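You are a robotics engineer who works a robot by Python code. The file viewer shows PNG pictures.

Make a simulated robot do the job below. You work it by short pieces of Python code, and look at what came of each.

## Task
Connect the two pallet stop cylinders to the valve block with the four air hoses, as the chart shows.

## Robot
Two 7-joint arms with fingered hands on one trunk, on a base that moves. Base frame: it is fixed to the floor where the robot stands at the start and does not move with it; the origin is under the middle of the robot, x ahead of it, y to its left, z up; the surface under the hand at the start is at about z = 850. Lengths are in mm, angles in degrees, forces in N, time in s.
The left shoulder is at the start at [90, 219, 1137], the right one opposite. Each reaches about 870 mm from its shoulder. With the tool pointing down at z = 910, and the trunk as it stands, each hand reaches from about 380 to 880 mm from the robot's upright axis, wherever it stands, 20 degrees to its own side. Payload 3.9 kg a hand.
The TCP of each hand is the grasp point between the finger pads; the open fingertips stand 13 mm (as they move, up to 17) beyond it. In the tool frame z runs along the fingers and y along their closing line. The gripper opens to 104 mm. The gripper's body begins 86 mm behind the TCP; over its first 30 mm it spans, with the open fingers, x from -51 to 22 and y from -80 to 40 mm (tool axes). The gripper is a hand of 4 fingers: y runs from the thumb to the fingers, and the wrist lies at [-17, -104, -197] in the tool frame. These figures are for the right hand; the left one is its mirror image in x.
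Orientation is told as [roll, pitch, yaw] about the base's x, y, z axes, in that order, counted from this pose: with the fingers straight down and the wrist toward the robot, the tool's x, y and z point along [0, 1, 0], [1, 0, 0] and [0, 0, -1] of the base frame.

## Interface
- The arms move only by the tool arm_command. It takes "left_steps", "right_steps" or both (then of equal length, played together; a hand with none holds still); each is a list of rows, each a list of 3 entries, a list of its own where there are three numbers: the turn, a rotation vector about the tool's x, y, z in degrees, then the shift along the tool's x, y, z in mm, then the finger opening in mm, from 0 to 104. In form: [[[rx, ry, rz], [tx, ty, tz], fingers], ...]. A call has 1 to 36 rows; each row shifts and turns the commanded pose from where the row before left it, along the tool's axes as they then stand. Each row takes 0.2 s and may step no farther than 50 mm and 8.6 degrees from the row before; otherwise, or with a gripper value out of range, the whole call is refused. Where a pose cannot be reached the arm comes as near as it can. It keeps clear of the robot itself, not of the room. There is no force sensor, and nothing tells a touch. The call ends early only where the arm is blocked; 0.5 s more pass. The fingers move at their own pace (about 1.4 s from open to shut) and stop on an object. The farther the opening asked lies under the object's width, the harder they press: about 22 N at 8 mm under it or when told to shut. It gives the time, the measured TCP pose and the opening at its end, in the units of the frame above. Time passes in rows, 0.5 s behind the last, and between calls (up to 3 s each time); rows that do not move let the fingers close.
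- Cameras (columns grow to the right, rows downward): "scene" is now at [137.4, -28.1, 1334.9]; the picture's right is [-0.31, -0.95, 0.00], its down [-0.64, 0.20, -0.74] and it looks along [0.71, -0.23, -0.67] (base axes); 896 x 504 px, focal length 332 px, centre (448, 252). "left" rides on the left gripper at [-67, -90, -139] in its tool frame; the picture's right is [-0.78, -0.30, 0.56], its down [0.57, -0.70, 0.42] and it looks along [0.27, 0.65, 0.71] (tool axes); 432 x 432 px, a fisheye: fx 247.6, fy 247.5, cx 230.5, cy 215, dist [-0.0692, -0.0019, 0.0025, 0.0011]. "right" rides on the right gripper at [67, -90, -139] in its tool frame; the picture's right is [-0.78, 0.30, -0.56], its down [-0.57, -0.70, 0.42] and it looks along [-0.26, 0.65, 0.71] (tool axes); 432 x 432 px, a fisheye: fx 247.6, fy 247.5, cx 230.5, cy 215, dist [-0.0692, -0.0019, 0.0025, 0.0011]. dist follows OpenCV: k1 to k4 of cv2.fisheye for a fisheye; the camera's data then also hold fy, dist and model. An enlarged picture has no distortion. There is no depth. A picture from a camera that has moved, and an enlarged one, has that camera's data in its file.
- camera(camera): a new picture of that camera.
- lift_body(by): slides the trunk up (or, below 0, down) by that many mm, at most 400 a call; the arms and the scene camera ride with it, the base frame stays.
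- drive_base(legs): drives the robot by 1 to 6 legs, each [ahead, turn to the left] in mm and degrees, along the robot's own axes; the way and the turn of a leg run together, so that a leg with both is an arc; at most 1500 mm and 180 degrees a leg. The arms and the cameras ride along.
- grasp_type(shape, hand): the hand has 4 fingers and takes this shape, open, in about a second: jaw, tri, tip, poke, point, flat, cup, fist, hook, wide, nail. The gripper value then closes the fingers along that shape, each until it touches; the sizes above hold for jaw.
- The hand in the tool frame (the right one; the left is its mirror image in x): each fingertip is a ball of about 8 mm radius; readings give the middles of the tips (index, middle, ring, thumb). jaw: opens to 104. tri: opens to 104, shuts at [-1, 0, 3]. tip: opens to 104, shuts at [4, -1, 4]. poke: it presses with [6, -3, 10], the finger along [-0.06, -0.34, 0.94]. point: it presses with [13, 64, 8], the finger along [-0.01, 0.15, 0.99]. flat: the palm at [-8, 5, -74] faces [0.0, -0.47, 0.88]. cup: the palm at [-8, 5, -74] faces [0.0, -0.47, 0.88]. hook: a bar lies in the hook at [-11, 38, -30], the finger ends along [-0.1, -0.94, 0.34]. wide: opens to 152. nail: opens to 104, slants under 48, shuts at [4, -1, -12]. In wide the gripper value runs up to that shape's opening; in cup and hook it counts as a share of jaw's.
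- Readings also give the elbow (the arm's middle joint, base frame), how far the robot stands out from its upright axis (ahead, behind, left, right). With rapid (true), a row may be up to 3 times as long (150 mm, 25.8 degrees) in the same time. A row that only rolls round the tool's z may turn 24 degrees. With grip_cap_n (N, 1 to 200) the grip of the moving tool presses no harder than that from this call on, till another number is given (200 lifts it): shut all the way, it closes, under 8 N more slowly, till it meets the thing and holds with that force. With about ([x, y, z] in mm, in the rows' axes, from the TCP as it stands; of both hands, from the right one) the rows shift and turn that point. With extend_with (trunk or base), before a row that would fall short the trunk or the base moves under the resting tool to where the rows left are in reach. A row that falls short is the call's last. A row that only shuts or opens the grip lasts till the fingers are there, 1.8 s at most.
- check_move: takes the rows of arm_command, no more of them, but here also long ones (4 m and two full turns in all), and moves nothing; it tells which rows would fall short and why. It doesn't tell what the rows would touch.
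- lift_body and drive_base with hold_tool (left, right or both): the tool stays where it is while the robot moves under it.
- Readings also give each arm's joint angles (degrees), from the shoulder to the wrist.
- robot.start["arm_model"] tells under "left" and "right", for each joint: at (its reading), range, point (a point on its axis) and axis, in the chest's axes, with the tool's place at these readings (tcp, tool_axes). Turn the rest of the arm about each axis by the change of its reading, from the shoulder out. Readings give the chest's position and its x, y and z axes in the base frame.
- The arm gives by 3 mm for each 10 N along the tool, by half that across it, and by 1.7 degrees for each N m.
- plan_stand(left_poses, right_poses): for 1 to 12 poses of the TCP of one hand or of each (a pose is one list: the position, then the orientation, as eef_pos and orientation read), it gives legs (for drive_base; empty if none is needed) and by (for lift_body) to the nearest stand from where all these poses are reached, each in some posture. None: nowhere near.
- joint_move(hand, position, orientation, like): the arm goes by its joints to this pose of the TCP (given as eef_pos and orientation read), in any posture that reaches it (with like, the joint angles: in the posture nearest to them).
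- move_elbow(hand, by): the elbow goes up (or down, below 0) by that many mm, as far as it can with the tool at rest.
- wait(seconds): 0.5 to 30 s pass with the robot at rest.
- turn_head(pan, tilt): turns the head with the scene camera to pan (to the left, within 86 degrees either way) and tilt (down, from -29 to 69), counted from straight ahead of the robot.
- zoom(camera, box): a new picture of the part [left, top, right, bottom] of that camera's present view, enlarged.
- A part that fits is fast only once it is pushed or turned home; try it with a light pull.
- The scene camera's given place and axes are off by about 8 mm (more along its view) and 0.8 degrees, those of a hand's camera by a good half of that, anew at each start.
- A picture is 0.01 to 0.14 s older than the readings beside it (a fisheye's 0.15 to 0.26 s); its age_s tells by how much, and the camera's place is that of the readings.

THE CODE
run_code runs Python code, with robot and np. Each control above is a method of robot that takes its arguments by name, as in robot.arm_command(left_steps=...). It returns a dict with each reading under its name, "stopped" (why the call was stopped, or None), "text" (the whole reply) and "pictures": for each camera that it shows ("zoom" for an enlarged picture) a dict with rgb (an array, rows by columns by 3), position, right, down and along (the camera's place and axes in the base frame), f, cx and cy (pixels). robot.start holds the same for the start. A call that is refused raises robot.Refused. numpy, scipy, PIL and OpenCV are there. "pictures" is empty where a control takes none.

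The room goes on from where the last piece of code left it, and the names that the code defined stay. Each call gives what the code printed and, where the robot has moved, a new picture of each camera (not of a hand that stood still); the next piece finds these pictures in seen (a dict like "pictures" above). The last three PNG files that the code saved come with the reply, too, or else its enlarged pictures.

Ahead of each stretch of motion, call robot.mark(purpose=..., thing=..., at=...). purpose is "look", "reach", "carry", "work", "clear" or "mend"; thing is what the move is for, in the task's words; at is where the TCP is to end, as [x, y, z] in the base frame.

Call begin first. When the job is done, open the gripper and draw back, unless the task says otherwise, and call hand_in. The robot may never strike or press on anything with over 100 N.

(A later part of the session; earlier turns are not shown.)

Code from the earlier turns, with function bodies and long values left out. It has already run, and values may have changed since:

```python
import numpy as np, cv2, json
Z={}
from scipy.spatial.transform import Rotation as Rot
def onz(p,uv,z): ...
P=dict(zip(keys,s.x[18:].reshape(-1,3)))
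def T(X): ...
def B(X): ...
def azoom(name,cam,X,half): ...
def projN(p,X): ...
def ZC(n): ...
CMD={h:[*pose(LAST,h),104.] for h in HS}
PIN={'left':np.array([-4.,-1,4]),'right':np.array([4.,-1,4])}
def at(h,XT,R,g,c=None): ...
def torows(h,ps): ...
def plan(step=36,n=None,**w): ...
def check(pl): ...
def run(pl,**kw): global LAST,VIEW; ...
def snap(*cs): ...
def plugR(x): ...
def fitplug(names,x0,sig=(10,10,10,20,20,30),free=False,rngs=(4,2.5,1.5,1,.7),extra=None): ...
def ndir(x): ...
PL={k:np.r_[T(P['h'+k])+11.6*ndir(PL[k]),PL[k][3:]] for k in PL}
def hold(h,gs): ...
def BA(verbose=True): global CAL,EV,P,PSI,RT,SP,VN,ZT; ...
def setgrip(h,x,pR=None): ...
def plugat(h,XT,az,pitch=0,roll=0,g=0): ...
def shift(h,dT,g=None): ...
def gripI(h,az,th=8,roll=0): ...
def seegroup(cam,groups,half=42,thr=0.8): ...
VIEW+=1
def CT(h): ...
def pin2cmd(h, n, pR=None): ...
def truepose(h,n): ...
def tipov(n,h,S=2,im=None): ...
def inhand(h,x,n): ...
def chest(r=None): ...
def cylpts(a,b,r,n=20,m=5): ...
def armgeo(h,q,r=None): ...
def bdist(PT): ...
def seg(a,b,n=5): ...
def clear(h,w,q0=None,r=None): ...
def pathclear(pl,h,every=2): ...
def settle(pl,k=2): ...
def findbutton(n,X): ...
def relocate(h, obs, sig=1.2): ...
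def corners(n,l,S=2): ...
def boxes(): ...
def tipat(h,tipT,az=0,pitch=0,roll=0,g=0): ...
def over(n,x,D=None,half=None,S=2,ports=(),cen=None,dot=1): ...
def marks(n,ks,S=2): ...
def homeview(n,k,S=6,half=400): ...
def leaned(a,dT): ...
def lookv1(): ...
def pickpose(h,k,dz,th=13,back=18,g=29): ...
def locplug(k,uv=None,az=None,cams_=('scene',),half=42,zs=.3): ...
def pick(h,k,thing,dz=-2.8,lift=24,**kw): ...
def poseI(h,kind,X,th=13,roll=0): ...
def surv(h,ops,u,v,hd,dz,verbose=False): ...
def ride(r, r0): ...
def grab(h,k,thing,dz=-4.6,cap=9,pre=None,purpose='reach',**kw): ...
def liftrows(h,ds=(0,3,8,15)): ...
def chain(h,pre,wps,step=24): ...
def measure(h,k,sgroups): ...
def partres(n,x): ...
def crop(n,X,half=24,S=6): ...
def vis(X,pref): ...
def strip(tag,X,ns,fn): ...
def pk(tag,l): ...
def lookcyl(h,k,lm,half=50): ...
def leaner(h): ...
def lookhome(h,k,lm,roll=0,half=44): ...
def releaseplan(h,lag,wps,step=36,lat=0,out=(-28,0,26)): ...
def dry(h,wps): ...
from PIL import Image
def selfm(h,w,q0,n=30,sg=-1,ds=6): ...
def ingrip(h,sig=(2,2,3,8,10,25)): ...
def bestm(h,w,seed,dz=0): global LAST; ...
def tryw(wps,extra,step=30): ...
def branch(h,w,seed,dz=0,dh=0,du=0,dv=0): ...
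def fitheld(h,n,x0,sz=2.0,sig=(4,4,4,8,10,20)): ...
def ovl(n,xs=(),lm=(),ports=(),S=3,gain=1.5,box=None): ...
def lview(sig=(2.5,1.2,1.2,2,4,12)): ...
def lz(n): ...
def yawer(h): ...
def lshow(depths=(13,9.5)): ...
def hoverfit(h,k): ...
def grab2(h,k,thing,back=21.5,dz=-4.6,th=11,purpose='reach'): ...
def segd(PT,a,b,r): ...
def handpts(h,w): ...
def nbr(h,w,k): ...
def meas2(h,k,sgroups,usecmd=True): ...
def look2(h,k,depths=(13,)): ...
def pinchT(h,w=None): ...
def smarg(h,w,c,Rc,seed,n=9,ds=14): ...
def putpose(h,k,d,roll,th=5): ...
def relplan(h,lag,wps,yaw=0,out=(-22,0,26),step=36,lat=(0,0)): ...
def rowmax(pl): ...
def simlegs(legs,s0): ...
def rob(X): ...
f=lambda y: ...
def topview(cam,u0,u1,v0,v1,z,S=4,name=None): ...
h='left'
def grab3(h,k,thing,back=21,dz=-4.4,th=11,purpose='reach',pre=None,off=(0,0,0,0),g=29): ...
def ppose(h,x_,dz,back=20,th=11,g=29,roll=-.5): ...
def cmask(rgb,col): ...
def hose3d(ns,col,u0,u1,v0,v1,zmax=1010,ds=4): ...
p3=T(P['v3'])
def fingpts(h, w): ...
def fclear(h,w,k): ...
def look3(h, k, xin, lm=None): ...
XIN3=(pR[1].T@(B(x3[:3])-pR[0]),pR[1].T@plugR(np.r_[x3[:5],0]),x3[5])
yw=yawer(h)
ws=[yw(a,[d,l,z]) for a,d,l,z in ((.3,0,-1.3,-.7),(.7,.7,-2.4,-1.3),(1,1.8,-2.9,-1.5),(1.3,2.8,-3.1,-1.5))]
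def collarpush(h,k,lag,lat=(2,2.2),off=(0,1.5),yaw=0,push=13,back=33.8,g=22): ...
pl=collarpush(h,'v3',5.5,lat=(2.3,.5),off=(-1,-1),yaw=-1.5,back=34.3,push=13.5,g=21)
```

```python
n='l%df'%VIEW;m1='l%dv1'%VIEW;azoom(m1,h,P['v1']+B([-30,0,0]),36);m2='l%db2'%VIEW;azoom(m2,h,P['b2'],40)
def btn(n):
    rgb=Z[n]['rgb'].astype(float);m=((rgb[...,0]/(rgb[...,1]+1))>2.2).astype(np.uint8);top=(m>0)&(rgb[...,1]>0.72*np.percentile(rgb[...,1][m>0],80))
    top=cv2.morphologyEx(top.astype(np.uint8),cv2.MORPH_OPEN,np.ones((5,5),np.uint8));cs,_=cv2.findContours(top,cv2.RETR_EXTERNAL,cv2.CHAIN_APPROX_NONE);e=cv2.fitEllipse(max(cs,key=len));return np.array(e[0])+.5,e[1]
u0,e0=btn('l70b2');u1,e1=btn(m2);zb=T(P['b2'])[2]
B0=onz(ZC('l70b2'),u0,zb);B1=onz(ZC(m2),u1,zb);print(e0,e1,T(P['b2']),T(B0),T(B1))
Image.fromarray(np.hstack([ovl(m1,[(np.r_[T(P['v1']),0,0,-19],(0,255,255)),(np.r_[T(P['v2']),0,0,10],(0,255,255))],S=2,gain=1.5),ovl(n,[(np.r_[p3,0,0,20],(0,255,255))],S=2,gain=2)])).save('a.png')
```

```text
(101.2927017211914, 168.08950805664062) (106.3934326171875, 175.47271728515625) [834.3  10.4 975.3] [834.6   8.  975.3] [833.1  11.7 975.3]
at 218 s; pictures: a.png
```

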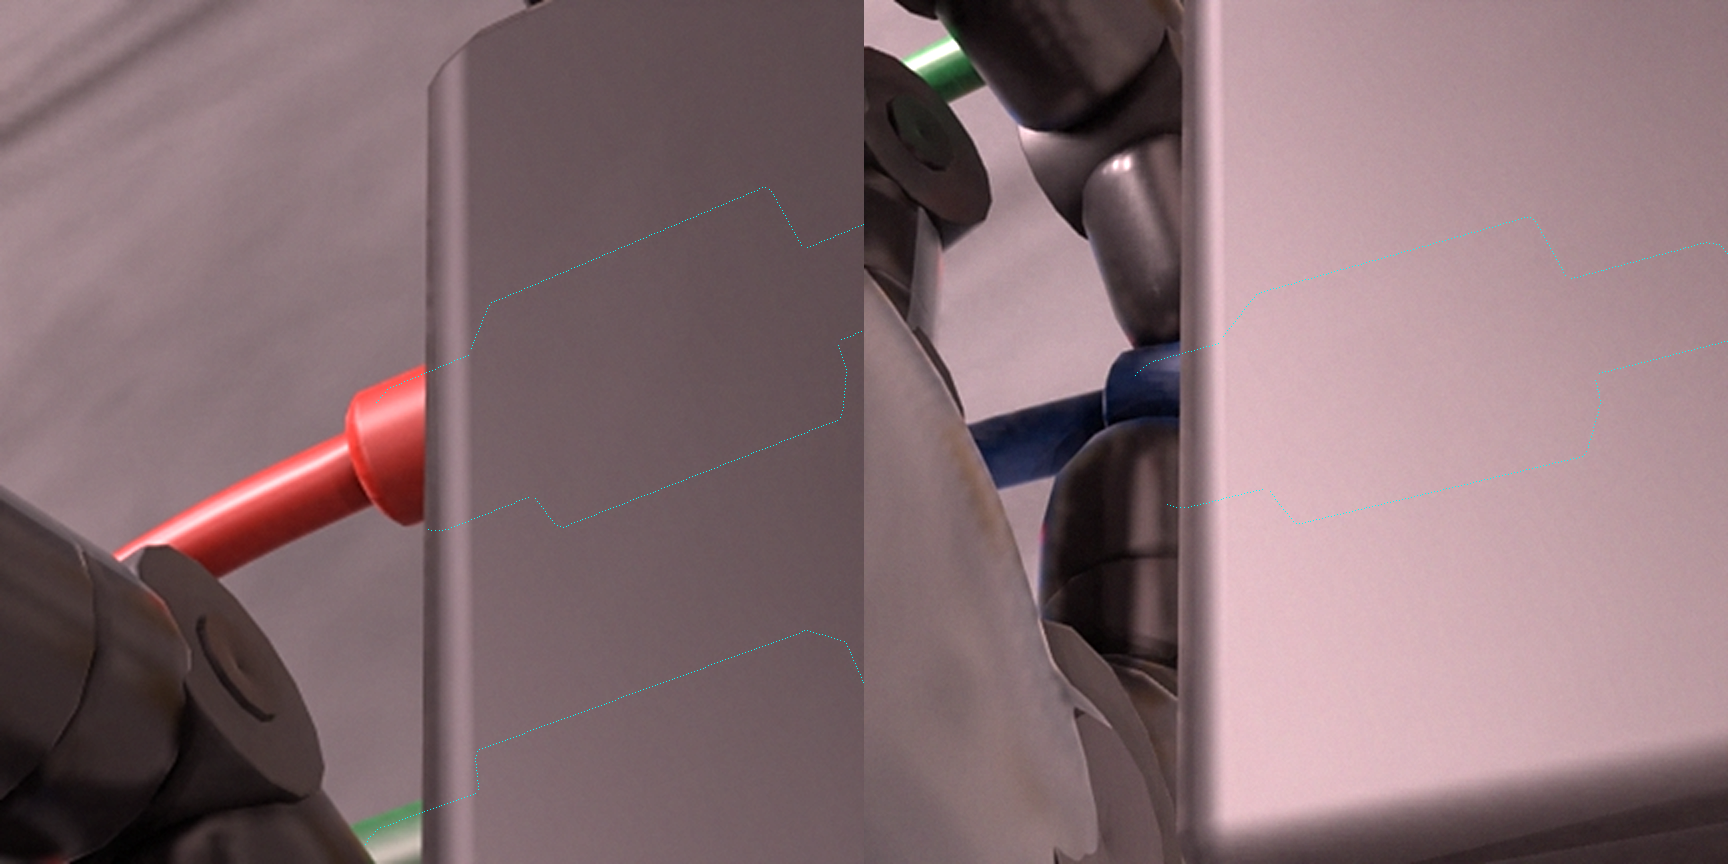

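```python
snap('scene');seegroup('scene',[['eU'],['eD']]);ims=locplug('yelR',uv=np.array([427,352.]),az=-92)
azoom('bz','scene',B([545,-200,853]),60);tv=topview('scene',450,640,-330,-60,ZT+3.5,S=4,name='bz')
Image.fromarray(tv).save('a.png');Image.fromarray(ims[0]).save('b.png')
```

```text
s74eU eU 0.96 [ 0.4 -0.2]
s74eD eD 0.96 [ 0.4 -0.2]
VN ('scene', 74) [-0.21  0.08  0.09 -0.   -0.02 -0.01] res [ 0.1 -0.1 -0.1  0.1]
yelR [ 547.4 -204.2  857.4  -87.1    0.2    3.8] [133] 0.39
at 218 s; pictures: a.png, b.png
```

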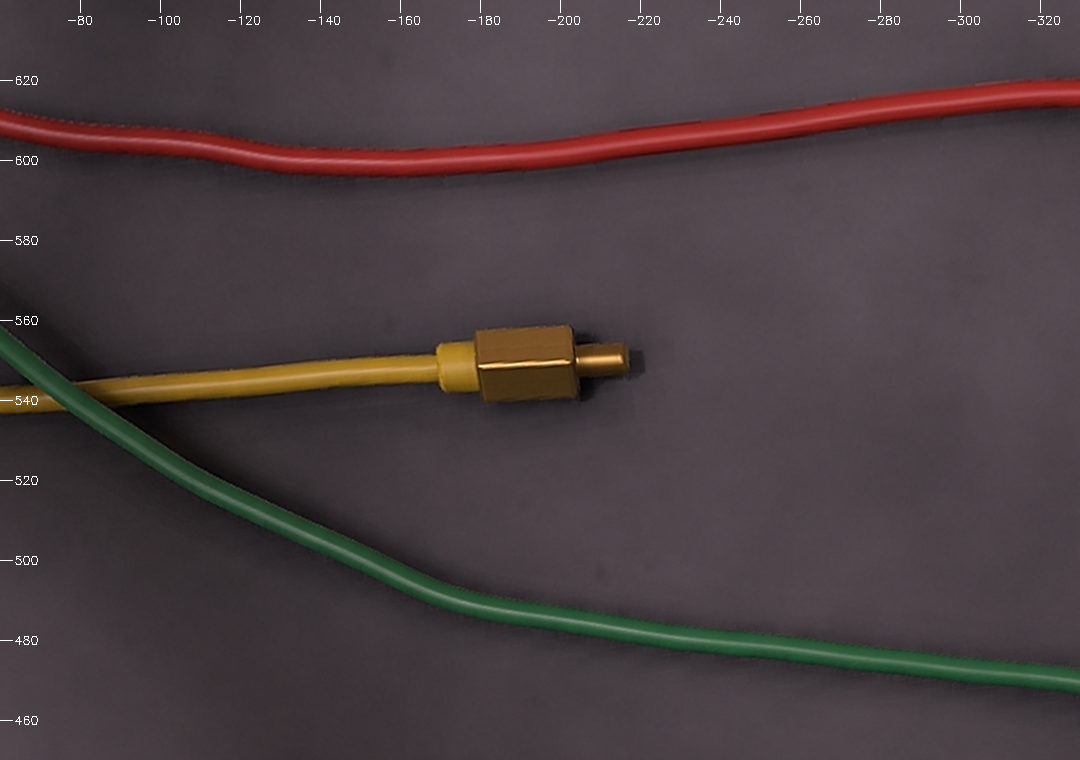

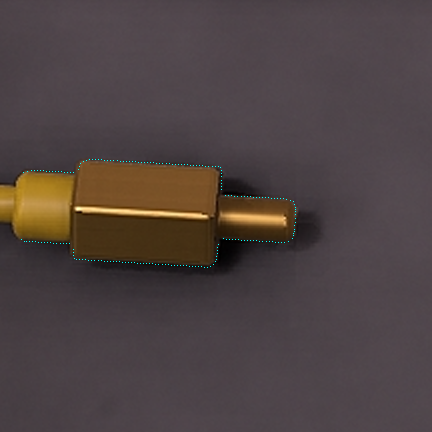

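```python
PL['yelR'][4:]=0
def relplan(h,lag,wps,yaw=0,out=(-22,0,26),step=36,lat=(0,0),g=25,side=0):
    a,b=lat
    pre=[shift(h,d,g_) for d,g_ in (([-lag*.55,a*.6,b*.6],0),([-lag-1,a,b],0),([-lag-3.5,a,b],0),([-lag-3.5,a,b],0),([-lag-3.5,a+side*.5,b],18),([-lag-4,a+side,b+1],g))]
    p,R,_=pre[-1];c=p+R@PIN[h];Q=Rot.from_euler('z',yaw,degrees=True).as_matrix()
    return chain(h,pre,[[c+B(out)-Q@R@PIN[h],Q@R,g]]+wps,step)
wy=ppose(h,PL['yelR']+[-2.5,0,0,0,0,0],24,20,g=27,roll=1)
pl=settle(relplan(h,7,[at(h,[680,-15,950],gripI(h,-8,8,0),27),at(h,[575,-140,925],gripI(h,-60,11,0),27),wy],yaw=-3,out=(-22,-2,26),step=36,lat=(2.3,-.3),g=24,side=-2));rowmax(pl);check(pl);pathclear(pl,h,1)
rows=pl[h]
robot.mark(purpose='work',thing='light pull on the blue plug, then let go',at=list(rows[5][0]))
r=run({h:rows[:6]},grip_cap_n=7)
robot.mark(purpose='reach',thing='yellow hose, right plug',at=list(ppose(h,PL['yelR'],0)[0]))
r=run({h:rows[6:]});snap()
x,im=hoverfit(h,'yelR');Image.fromarray(im).save('b.png')
azoom('sh','scene',P['v3']+B([-15,0,0]),42);Image.fromarray(np.hstack([homeview('sh','v2'),homeview('sh','v3')])).save('a.png')
```

```text
left 27 max turn 7.1 shift 29.7
every row is in reach
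left fingertips at the last pose, as now bent (base frame): [[508.0, -289.0, 881.0], [495.0, -263.0, 922.0], [490.0, -243.0, 926.0], [488.0, -281.0, 883.0]]
clear {'arm': (27.8, 'eup'), 'cam': (36.2, 'sol'), 'hand': (5.2, 'valve')} ik err 0 end q [-13.  19. -32. 126. -16. -78.  61.]
t 219.8 stopped None chest z 1249.0
  left pinchT [772.8  29.2 901. ] err [-0.1 -1.1  1.3] rot [-0.07  0.05 -0.12] w 25.1 tips [-8.9, 19.7, -10.8] [0.1, -20.0, -12.6] q [54.3, 42.9, -65.6, 64.1, 42.1, -102.6, 146.6] elb [ 443.6   36.1 1146. ]
t 224.3 stopped None chest z 1252.7
  left pinchT [ 543.1 -184.5  881.6] err [-0.8 -0.2 -0. ] rot [ 0.15 -0.16  0.04] w 26.6 tips [-8.9, 19.7, -10.8] [-0.1, -21.9, -12.9] q [33.0, 68.7, -79.5, 133.2, 5.1, -73.6, 118.5] elb [ 335.8  162.6 1155.5]
[ 547.4 -204.2  857.4  -87.1    0.     0. ] [ 547.  -205.2  857.5  -86.5   -0.4   -0.2] [235] 0.47
crop [1625 1104]
crop [2264 1154]
at 224 s; pictures: scene, right, left, b.png, a.png
```

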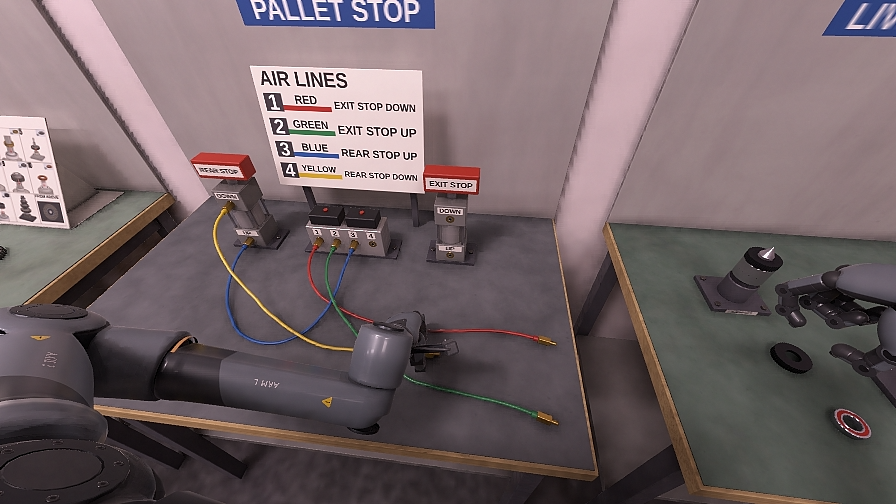

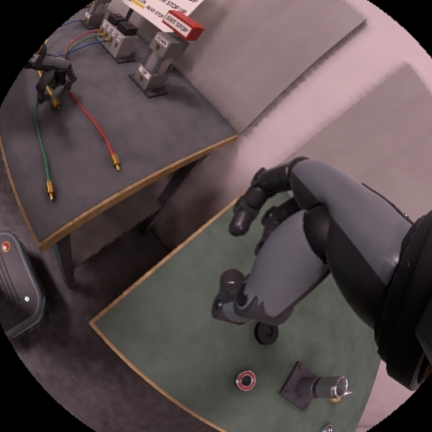

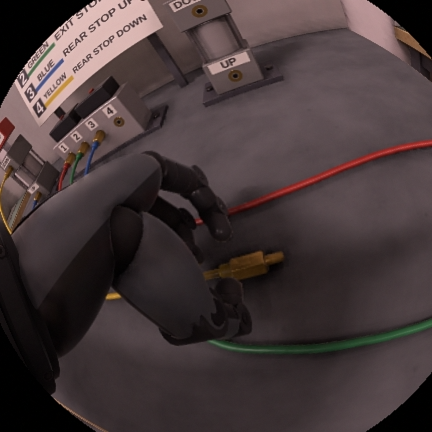

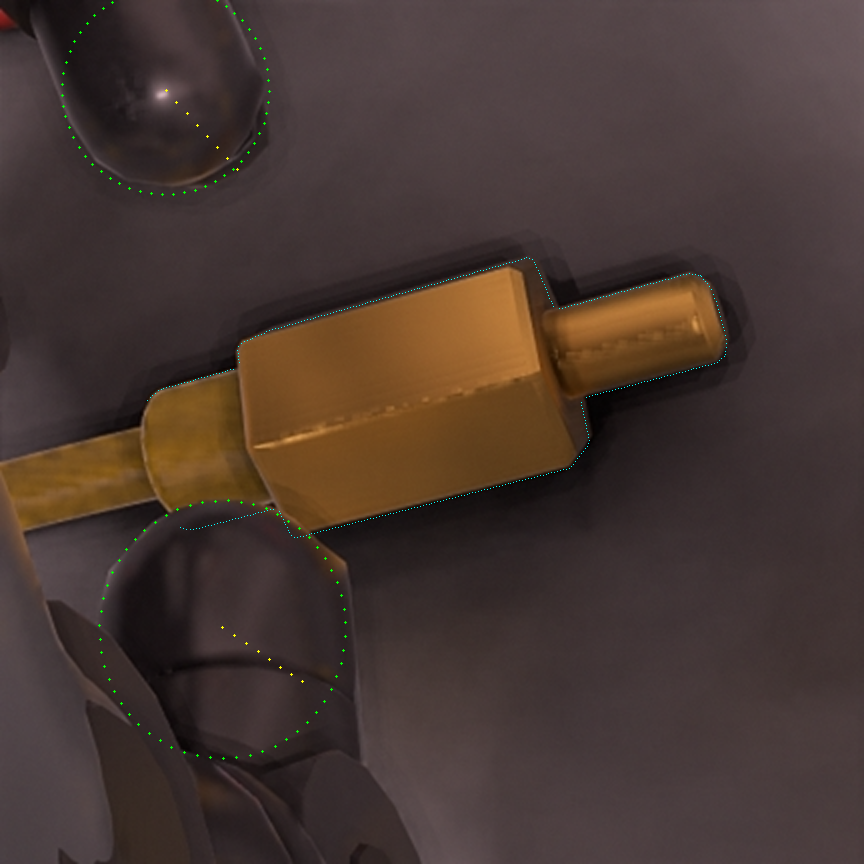

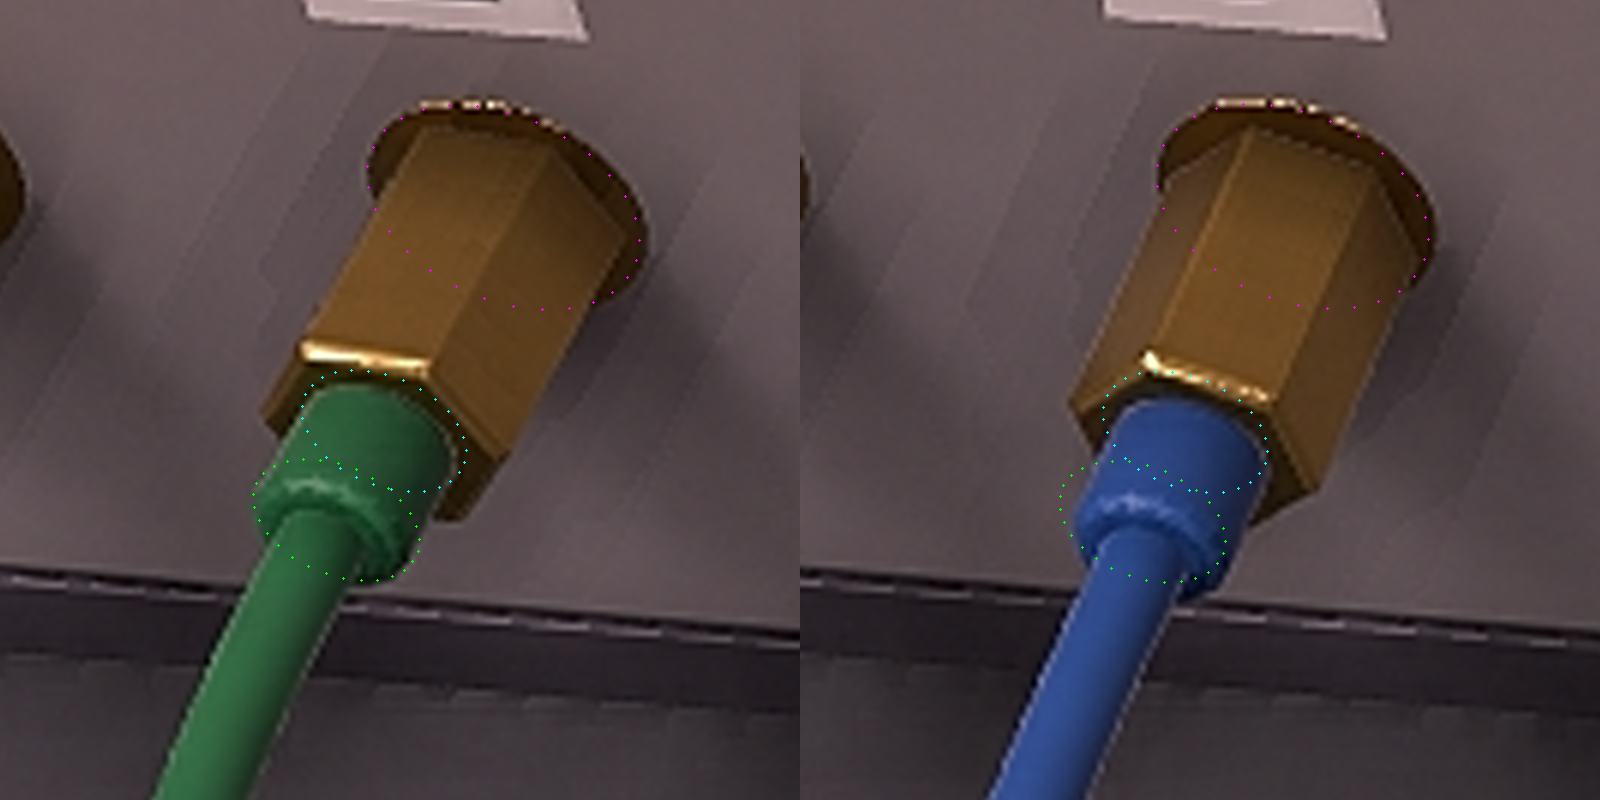

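```python
PL['yelR']=np.r_[x[:4],0,0]
def grab4(h,k,thing,back=20.5,side=2.6,g=27,dz=-4.1,purpose='reach'):
    sg=1 if h=='right' else -1;x_=PL[k].copy();d=ndir(x_);x_[:3]+=side*sg*np.array([-d[1],d[0],0])
    w1=ppose(h,x_,12,back,11,g,1);w2=ppose(h,x_,dz,back,11,g,1)
    pl=plan(step=11,**{h:[w1,w2]});p,R,_=w2
    pl[h]+=[[p,R,g-1],[p,R,0],[p,R,0]]
    robot.mark(purpose=purpose,thing=thing,at=list(p));r=run(pl,grip_cap_n=10)
    r=run({h:hold(h,[0,0])},grip_cap_n=20);snap(h)
    x0=PL[k].copy();x0[2]-=4.2;x0[3]+=5*sg;x0[:3]+=3*sg*np.array([-d[1],d[0],0])-2*d;x0[5]=-13*sg;setgrip(h,x0);x=ingrip(h);setgrip(h,x);return x
x=grab4(h,'yelR','yellow hose, right plug')
```

```text
t 226.5 stopped None chest z 1251.6
  left pinchT [ 543.7 -186.9  858. ] err [ 0.6 -2.   4.5] rot [-0.04 -0.22 -0.2 ] w 16.0 tips [-8.6, 12.6, -12.4] [-2.1, -18.4, -14.0] q [31.3, 65.7, -80.5, 129.0, 2.0, -72.3, 119.6] elb [ 334.5  154.4 1138.7]
t 227.4 stopped None chest z 1251.7
  left pinchT [ 543.1 -187.1  857. ] err [-0.  -2.1  3.5] rot [ 0.03 -0.1  -0.2 ] w 11.0 tips [-7.4, 9.2, -12.9] [0.5, -15.7, -13.5] q [31.3, 65.6, -80.6, 128.9, 2.0, -72.3, 119.6] elb [ 334.7  155.9 1138.9]
[ 540.2 -202.4  853.7  -92.9   -0.1   18.1] [244] 0.52
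  tips in plug frame [array([-18. ,  12.6,   0.6]), array([-16.7, -13.5,   0.1])] origin in tool [-19.5  -8.9  -9.6] dir [-0.919 -0.348  0.186] roll 18.1
at 227 s; pictures: scene, left, a.png
```

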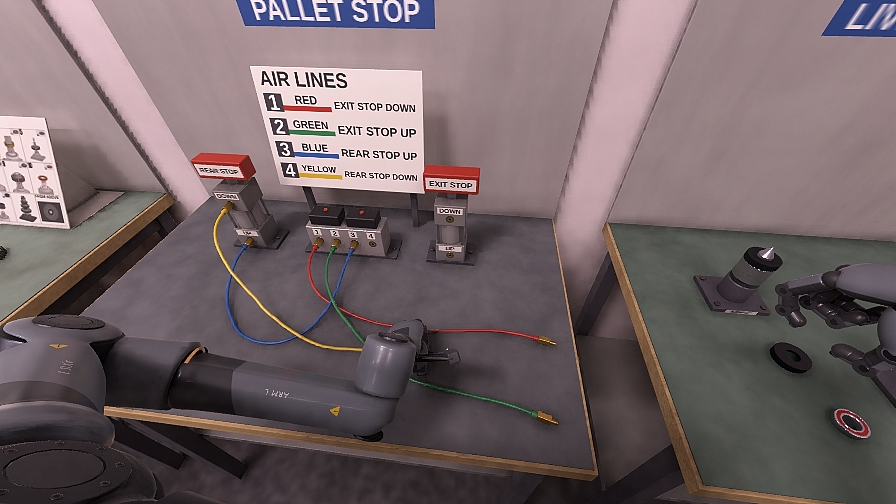

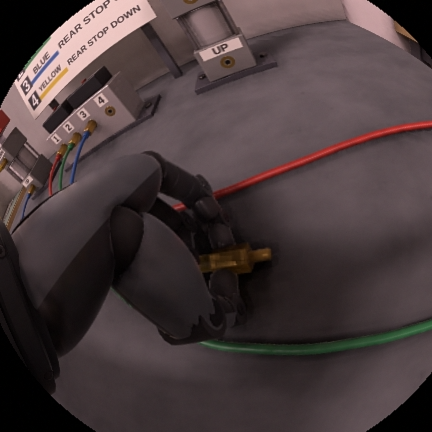

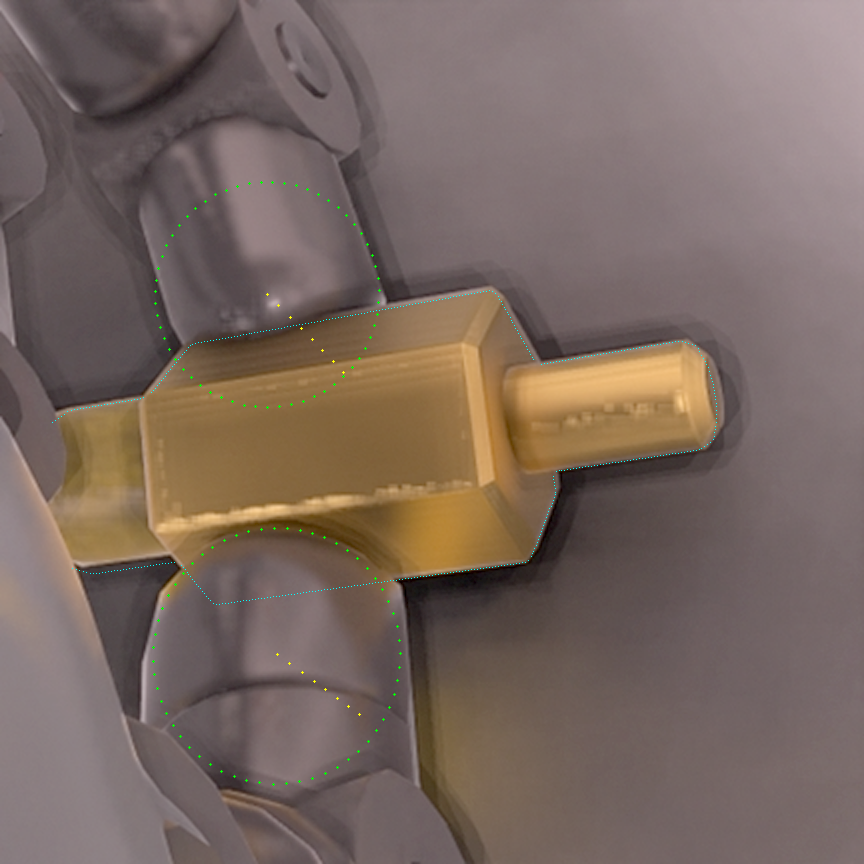

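```python
xg=x.copy();xg[4]=4;setgrip(h,xg);p4=T(P['v4'])
for roll in (0,5,10,15,20):
  for pit in (0,3):
    s=''
    for d in (-27,-3):
        w=plugat(h,p4+[d,0,0],0,pit,-roll);o=clear(h,w,[55,41,-66,60,42,-101,146]);s+=' | %d arm %s cam %s hand %s v3 %s'%(d,o[3],o[5],o[7],fclear(h,w,'v3'))
    print('up',roll,'pitch',pit,s)
print(boxes()['ehead'],boxes()['eup'],boxes()['sol'])
```

```text
up 0 pitch 0  | -27 arm (25.5, 'ehead') cam (49.1, 'ehead') hand (26.5, 'valve') v3 [18.3, 10.3] | -3 arm (11.7, 'ehead') cam (31.5, 'chart1020') hand (5.4, 'valve') v3 [-1.6, 1.2]
up 0 pitch 3  | -27 arm (33.0, 'ehead') cam (48.4, 'ehead') hand (26.8, 'valve') v3 [18.5, 10.4] | -3 arm (18.1, 'ehead') cam (39.4, 'chart1020') hand (5.6, 'valve') v3 [-1.9, 0.9]
up 5 pitch 0  | -27 arm (38.5, 'ehead') cam (54.6, 'sol') hand (26.2, 'valve') v3 [18.1, 9.8] | -3 arm (21.7, 'ehead') cam (32.7, 'chart1020') hand (5.4, 'valve') v3 [-2.8, -0.3]
up 5 pitch 3  | -27 arm (46.3, 'ehead') cam (57.5, 'sol') hand (26.7, 'valve') v3 [18.2, 9.8] | -3 arm (29.0, 'ehead') cam (41.1, 'chart1020') hand (5.7, 'valve') v3 [-3.0, -0.8]
up 10 pitch 0  | -27 arm (50.8, 'ehead') cam (53.3, 'sol') hand (23.8, 'sol') v3 [18.0, 9.6] | -3 arm (31.7, 'ehead') cam (34.3, 'chart1020') hand (4.9, 'valve') v3 [-3.9, -2.2]
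up 10 pitch 3  | -27 arm (58.7, 'ehead') cam (56.2, 'sol') hand (26.5, 'valve') v3 [18.0, 9.6] | -3 arm (39.5, 'ehead') cam (42.4, 'chart1035') hand (5.2, 'valve') v3 [-4.0, -2.8]
up 15 pitch 0  | -27 arm (57.8, 'sol') cam (53.1, 'sol') hand (22.3, 'sol') v3 [18.1, 9.4] | -3 arm (41.2, 'ehead') cam (34.5, 'chart1035') hand (4.1, 'valve') v3 [-4.8, -4.4]
up 15 pitch 3  | -27 arm (61.2, 'sol') cam (56.2, 'sol') hand (26.1, 'valve') v3 [18.0, 9.4] | -3 arm (49.5, 'ehead') cam (43.0, 'chart1035') hand (4.5, 'valve') v3 [-4.8, -5.1]
up 20 pitch 0  | -27 arm (57.6, 'sol') cam (53.9, 'sol') hand (22.5, 'sol') v3 [18.3, 9.3] | -3 arm (48.5, 'sol') cam (34.7, 'chart1035') hand (-0.1, 'sol') v3 [-5.1, -6.8]
up 20 pitch 3  | -27 arm (61.5, 'sol') cam (56.9, 'sol') hand (24.9, 'valve') v3 [18.2, 9.3] | -3 arm (49.8, 'sol') cam (43.5, 'chart1035') hand (2.7, 'sol') v3 [-5.1, -7.6]
([np.float64(823.6695258608131), np.float64(-269.39462075335666), 1050], [np.float64(858.6695258608131), np.float64(-147.39462075335666), 1093]) ([np.float64(804.6695258608131), np.float64(-244.39462075335666), 978], [np.float64(876.6695258608131), np.float64(-172.39462075335666), 1031]) ([np.float64(809.6695258608131), np.float64(-30.741934293485883), 940], [np.float64(856.6695258608131), np.float64(143.25806570651412), 973])
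at 227 s; pictures: none, as the robot has not moved
```

```python
wps=[plugat(h,[565,-182,893],-86),plugat(h,[665,-95,918],-45,0,-2),plugat(h,[735,-34,908],-12,0,-3),plugat(h,p4+[-27,0,0],0,1,-2)]
pl=settle(chain(h,liftrows(h,(1,4,9,15)),wps,step=30));rowmax(pl);check(pl);pathclear(pl,h,1)
print(robot.check_move(left_steps=torows(h,pl[h][:-2]+[plugat(h,p4+[8,0,0],0,1,-2)]))['text'][:100])
robot.mark(purpose='carry',thing='yellow hose, right plug to valve port 4',at=list(plugat(h,p4,0,1,-2)[0]))
r=run(pl,grip_cap_n=20);snap(h,'scene','right')
x,n,s_=meas2(h,'v4',None)
def seated(h,k,ro):
    m='%s%d%s'%(h[0],VIEW,k);azoom(m,h,P[k]+B([-22,0,0]),42);best=None
    for dr in (-15,0,15):
        o=fitplug([m],np.r_[T(P[k]),0,0,ro+dr],sig=(2,2,.01,.5,.5,20))
        if best is None or sum(o[2])/o[3]**.3>sum(best[2])/best[3]**.3:best=o
    xv=best[0];print(k,'rear',xv[:3]-23*ndir(xv)-T(P[k])+[23,0,0],xv[3:],best[2:]);return m,xv
m,xv=seated(h,'v3',20);m_,xv2=seated(h,'v2',10)
m2='l%db2'%VIEW;azoom(m2,h,P['b2'],40);print('button',T(onz(ZC(m2),btn(m2)[0],zb)-P['b2']))
n2='r%ds'%VIEW;azoom(n2,'right',B(x[:3]),36);c_=projN(ZC(n2),B(x[:3])).astype(int)
Image.fromarray(np.hstack([ovl(m,[(xv,(0,255,255)),(xv2,(0,255,255))],S=2,gain=1.2),ovl(n2,[(x,(0,255,255))],[],['v4'],S=12,gain=1.6,box=(c_[0]-36,c_[1]-36,c_[0]+36,c_[1]+36))])).save('b.png')
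```

```text
left 29 max turn 5.9 shift 17.8
every row is in reach
left fingertips at the last pose, as now bent (base frame): [[746.0, -147.0, 902.0], [724.0, -162.0, 940.0], [705.0, -168.0, 945.0], [742.0, -173.0, 902.0]]
clear {'arm': (20.4, 'eup'), 'cam': (40.6, 'ehead'), 'hand': (26.5, 'valve')} ik err 0 end q [ 52.  -9.  40.  47. -64. -94. 111.]
every row is in reach
left fingertips at the last pose, as now bent (base frame): [[780.0, -153.0, 9
t 233.6 stopped None chest z 1250.1
  left pinchT [760.7 -10.9 902.5] err [ 0.7 -0.3  2.4] rot [ 0.23 -0.25 -0.26] w 10.8 tips [-7.9, 10.0, -11.8] [0.5, -15.7, -13.5] q [52.3, 40.7, -58.5, 67.3, 44.1, -106.3, 151.4] elb [ 438.5   32.9 1139.1]
hand cam [777.4 -10.6 898.3   1.4   2.7  17.5] [208] 0.38 tip-port [-14.3   2.3  -0.5]
  tips in plug frame [array([-17.,  12.,   2.]), array([-16.7, -15. ,   3.4])] origin in tool [-19.8  -6.8  -8.5] dir [-0.941 -0.326  0.087] roll 17.5
held fit [778.5 -12.1 901.7   1.3   4.1  13.6] [205] 0.49
  tips in plug frame [array([-18.3,  13.5,  -0.9]), array([-17.8, -13.5,   0.5])] origin in tool [-20.7  -8.8 -11.7] dir [-0.942 -0.329  0.062] roll 13.6
tip-port [-13.2   0.8   3.2]
v3 rear [-0.7 -2.9 -0.6] [ 0.   1.4 -2.4] ([124], np.float64(0.7600828810005511))
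v2 rear [-1.5 -2.4 -0.5] [-0.   1.4  8.4] ([100], np.float64(0.6331000479722727))
button [-0.8 -3.   0. ]
at 234 s; pictures: scene, left, a.png, b.png
```

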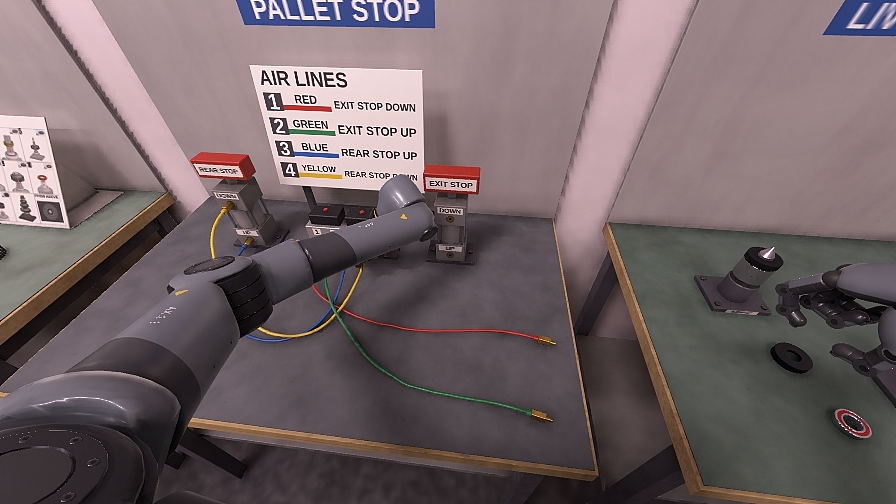

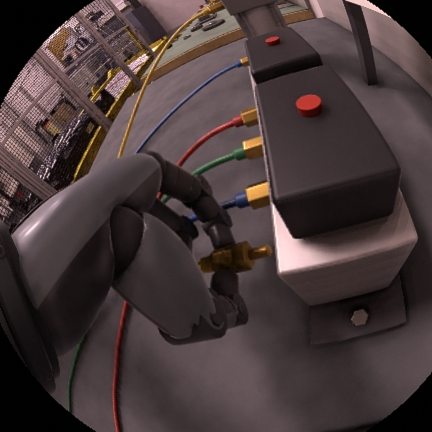

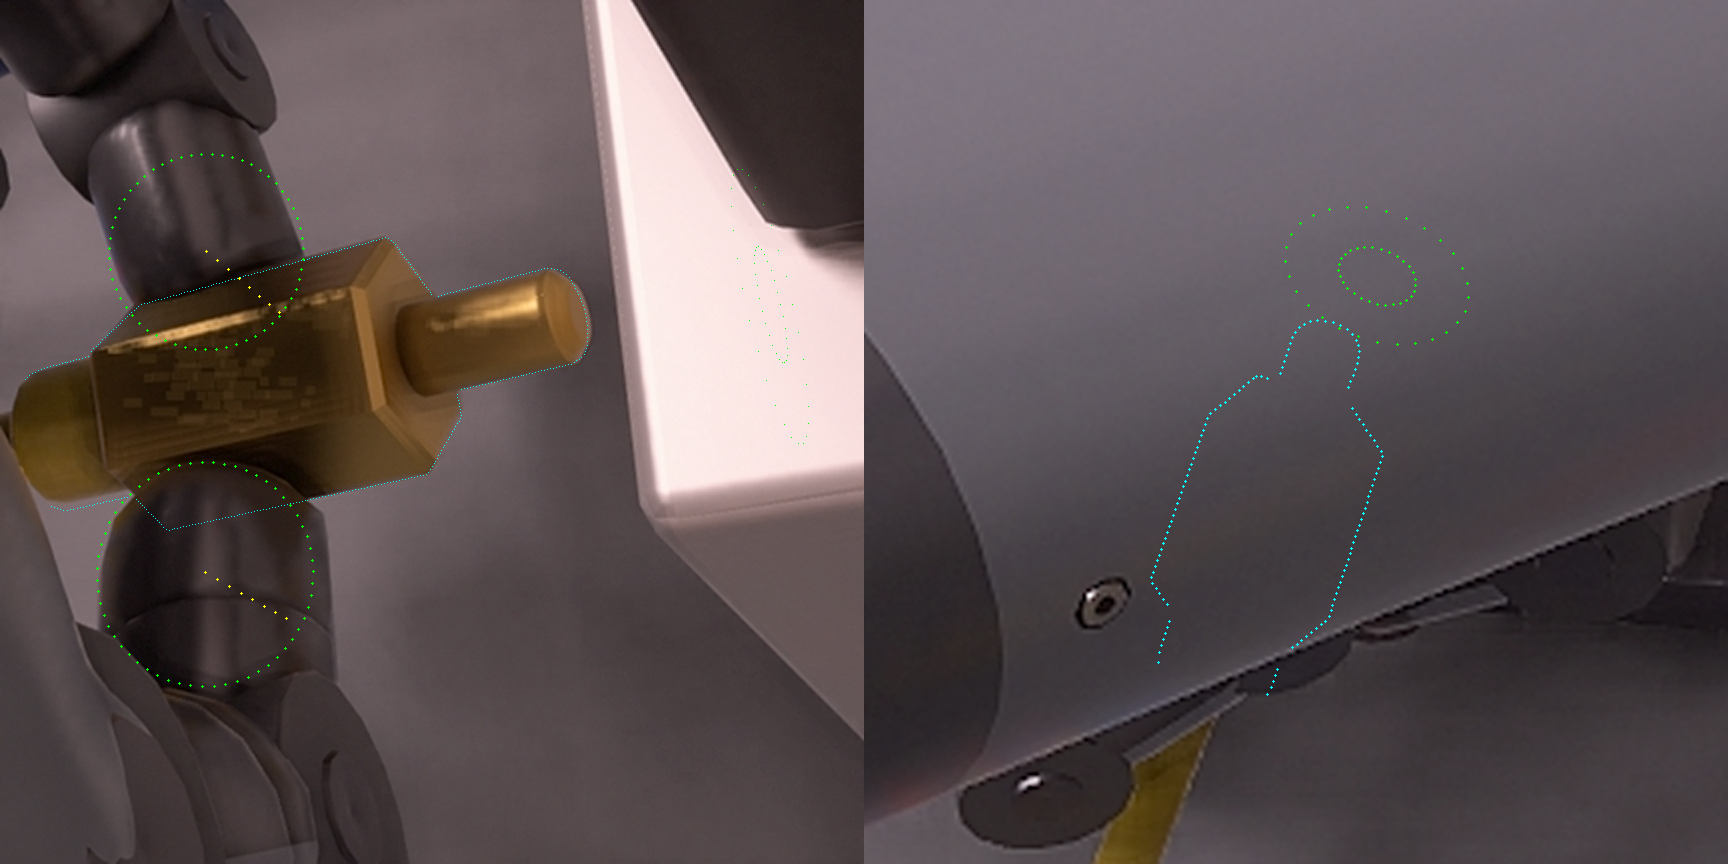

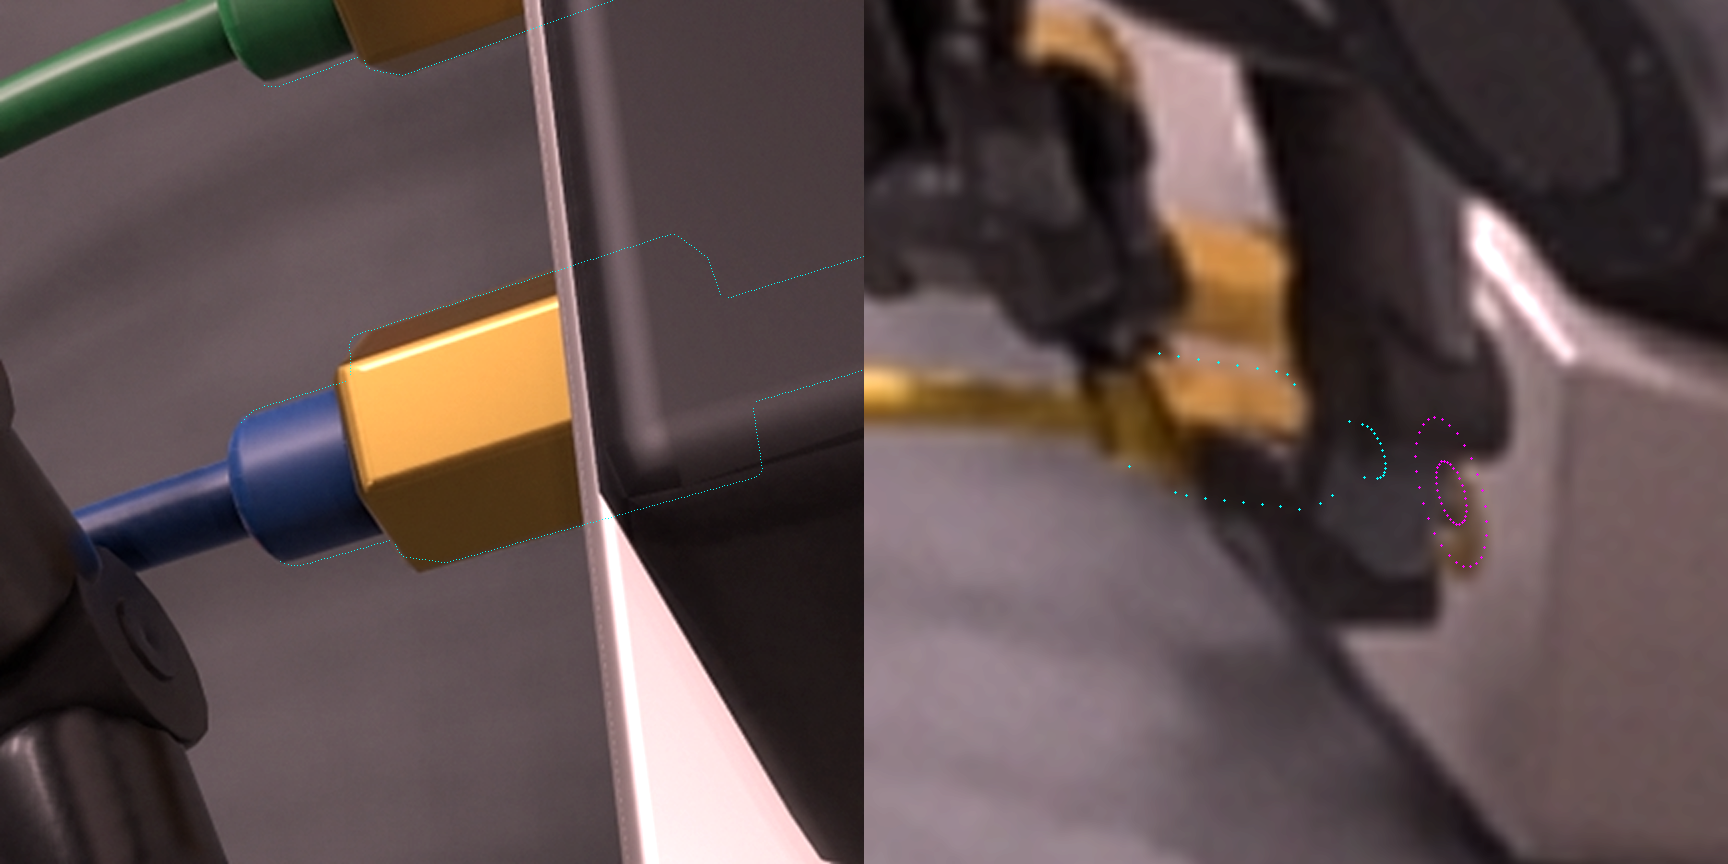

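```python
x4=x.copy();pR=CMD[h];XIN4=(pR[1].T@(B(x4[:3])-pR[0]),pR[1].T@plugR(np.r_[x4[:5],0]),x4[5])
xx=x.copy();xx[4]=3.3;xx[:3]+=np.array([-12.8,1.3,3.3])-(xx[:3]+13*ndir(xx)-p4);setgrip(h,xx)
ws=[tipat(h,p4+d,a_,pt,0) for d,a_,pt in (([-11,.6,1.9],1,3.1),([-8,-.1,.2],.6,2.8),([-4.5,-.3,-.3],.3,2.5),([-1,-.3,-.2],.2,2.4),([2,-.4,0],.2,2.4),([4.5,-.6,.2],.2,2.4),([7,-.9,.3],.2,2.4))]
pl=settle({h:ws});check(pl);print(clear(h,ws[-1])[2:],fclear(h,ws[-1],'v3'))
robot.mark(purpose='work',thing='push the yellow plug into valve port 4',at=list(plugat(h,p4,0,2.4,0)[0]))
r=run(pl,grip_cap_n=20);snap(h,'right');look3(h,'v4',XIN4)
m2='l%db2'%VIEW;azoom(m2,h,P['b2'],40);print('button',T(onz(ZC(m2),btn(m2)[0],zb)-P['b2']))
```

```text
every row is in reach
left fingertips at the last pose, as now bent (base frame): [[765.0, -151.0, 898.0], [743.0, -166.0, 942.0], [724.0, -170.0, 947.0], [761.0, -178.0, 900.0]]
('arm', (19.0, 'ehead'), 'cam', (37.2, 'chart1020'), 'hand', (10.2, 'valve')) [0.5, 1.0]
t 236.1 stopped None chest z 1251.2
  left pinchT [779.7 -11.5 898.4] err [-0.1  0.6  0.7] rot [ 0.15 -0.33  0.11] w 9.1 tips [-7.9, 10.0, -11.8] [0.7, -13.9, -14.2] q [55.5, 36.8, -60.1, 58.4, 44.3, -103.6, 147.6] elb [ 449.6   11.3 1138.7]
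in-hand tip-port by reading [4.7 0.6 0.6]
button [ 0.3 -0.1  0. ]
at 236 s; pictures: scene, left, a.png
```

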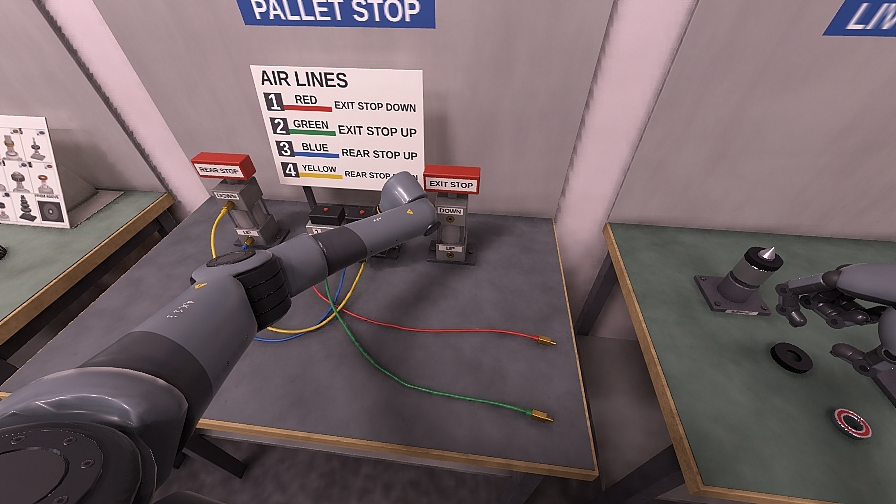

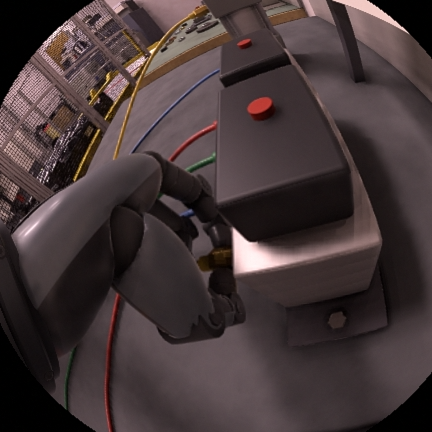

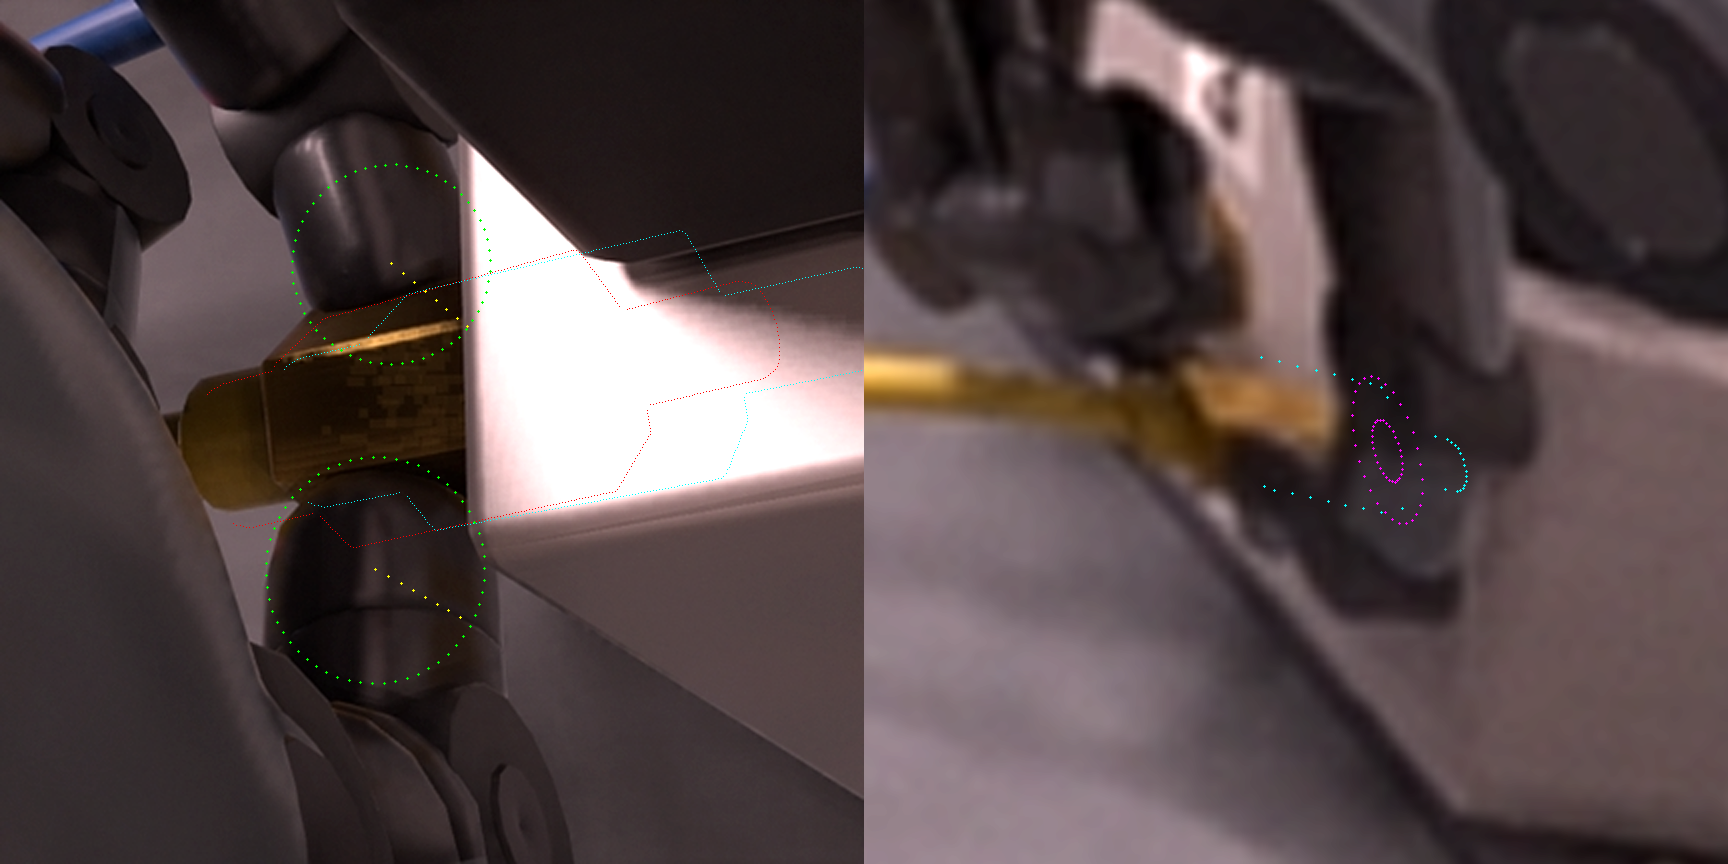

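```python
yw=yawer(h)
ws=[yw(a,[d,l,z]) for a,d,l,z in ((.3,2,-.6,.2),(.6,4,-1.3,.4),(.8,6,-2,.5),(1,7.6,-2.5,.6),(1,7.6,-2.5,.6))]
st=CMD[h];CMD[h]=ws[-1];print(clear(h,ws[-1])[2:],fclear(h,ws[-1],'v3'))
pl=collarpush(h,'v4',4.2,lat=(2.3,.3),off=(-1.2,-1.3),yaw=-1,back=34,push=13.5,g=21);CMD[h]=st
pl[h]=ws+pl[h];check(pl);print([pinchT(h,w).round(1) for w in pl[h]],clear(h,pl[h][-1])[2:])
robot.mark(purpose='work',thing='press the yellow plug home in valve port 4',at=list(pl[h][-1][0]))
r=run(pl,grip_cap_n=20);snap(h,'right');look3(h,'v4',XIN4)
m2='l%db2'%VIEW;azoom(m2,h,P['b2'],40);print('button',T(onz(ZC(m2),btn(m2)[0],zb)-P['b2']))
m1='l%dv1'%VIEW;azoom(m1,h,P['v2']+B([-30,0,0]),40);Image.fromarray(ovl(m1,[(np.r_[T(P[k]),0,0,10],(0,255,255)) for k in ('v1','v2','v3')],S=2,gain=1.5)).save('b.png')
```

```text
('arm', (14.2, 'ehead'), 'cam', (31.1, 'chart1020'), 'hand', (5.0, 'valve')) [0.2, 3.6]
every row is in reach
left fingertips at the last pose, as now bent (base frame): [[769.0, -156.0, 899.0], [746.0, -171.0, 943.0], [727.0, -175.0, 948.0], [763.0, -181.0, 901.0]]
[array([781.9, -12.7, 897.8]), array([783.9, -13.4, 898. ]), array([785.9, -14.1, 898.1]), array([787.5, -14.6, 898.2]), array([787.5, -14.6, 898.2]), array([785.6, -14.2, 898.2]), array([784.6, -13.8, 898.1]), array([784.6, -13.8, 898.1]), array([780.3, -13.8, 898.1]), array([774.5, -13.8, 898.1]), array([770.6, -13.8, 898.1]), array([770.6, -13.8, 898.1]), array([770.6, -13.8, 898.1]), array([773.3, -13.8, 898.1]), array([776. , -14.3, 898.2]), array([778.5, -14.8, 898.3]), array([780.6, -15.3, 898.3]), array([782.5, -15.8, 898.4]), array([784.1, -16.1, 898.4]), array([784.1, -16.1, 898.4]), array([784.1, -16.1, 898.4])] ('arm', (13.9, 'ehead'), 'cam', (33.0, 'chart1020'), 'hand', (7.8, 'valve'))
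t 242.4 stopped None chest z 1251.6
  left pinchT [777.2 -13.  898.7] err [-7.   3.2  0.2] rot [0.3  0.15 0.3 ] w 5.3 tips [-8.4, 9.3, -11.3] [1.1, -11.0, -15.3] q [56.0, 35.6, -59.8, 56.5, 43.9, -103.9, 146.8] elb [ 450.4    0.5 1138.5]
in-hand tip-port by reading [ 2.2 -0.4  2.1]
button [-1.5  0.6  0. ]
at 242 s; pictures: scene, left, a.png, b.png
```

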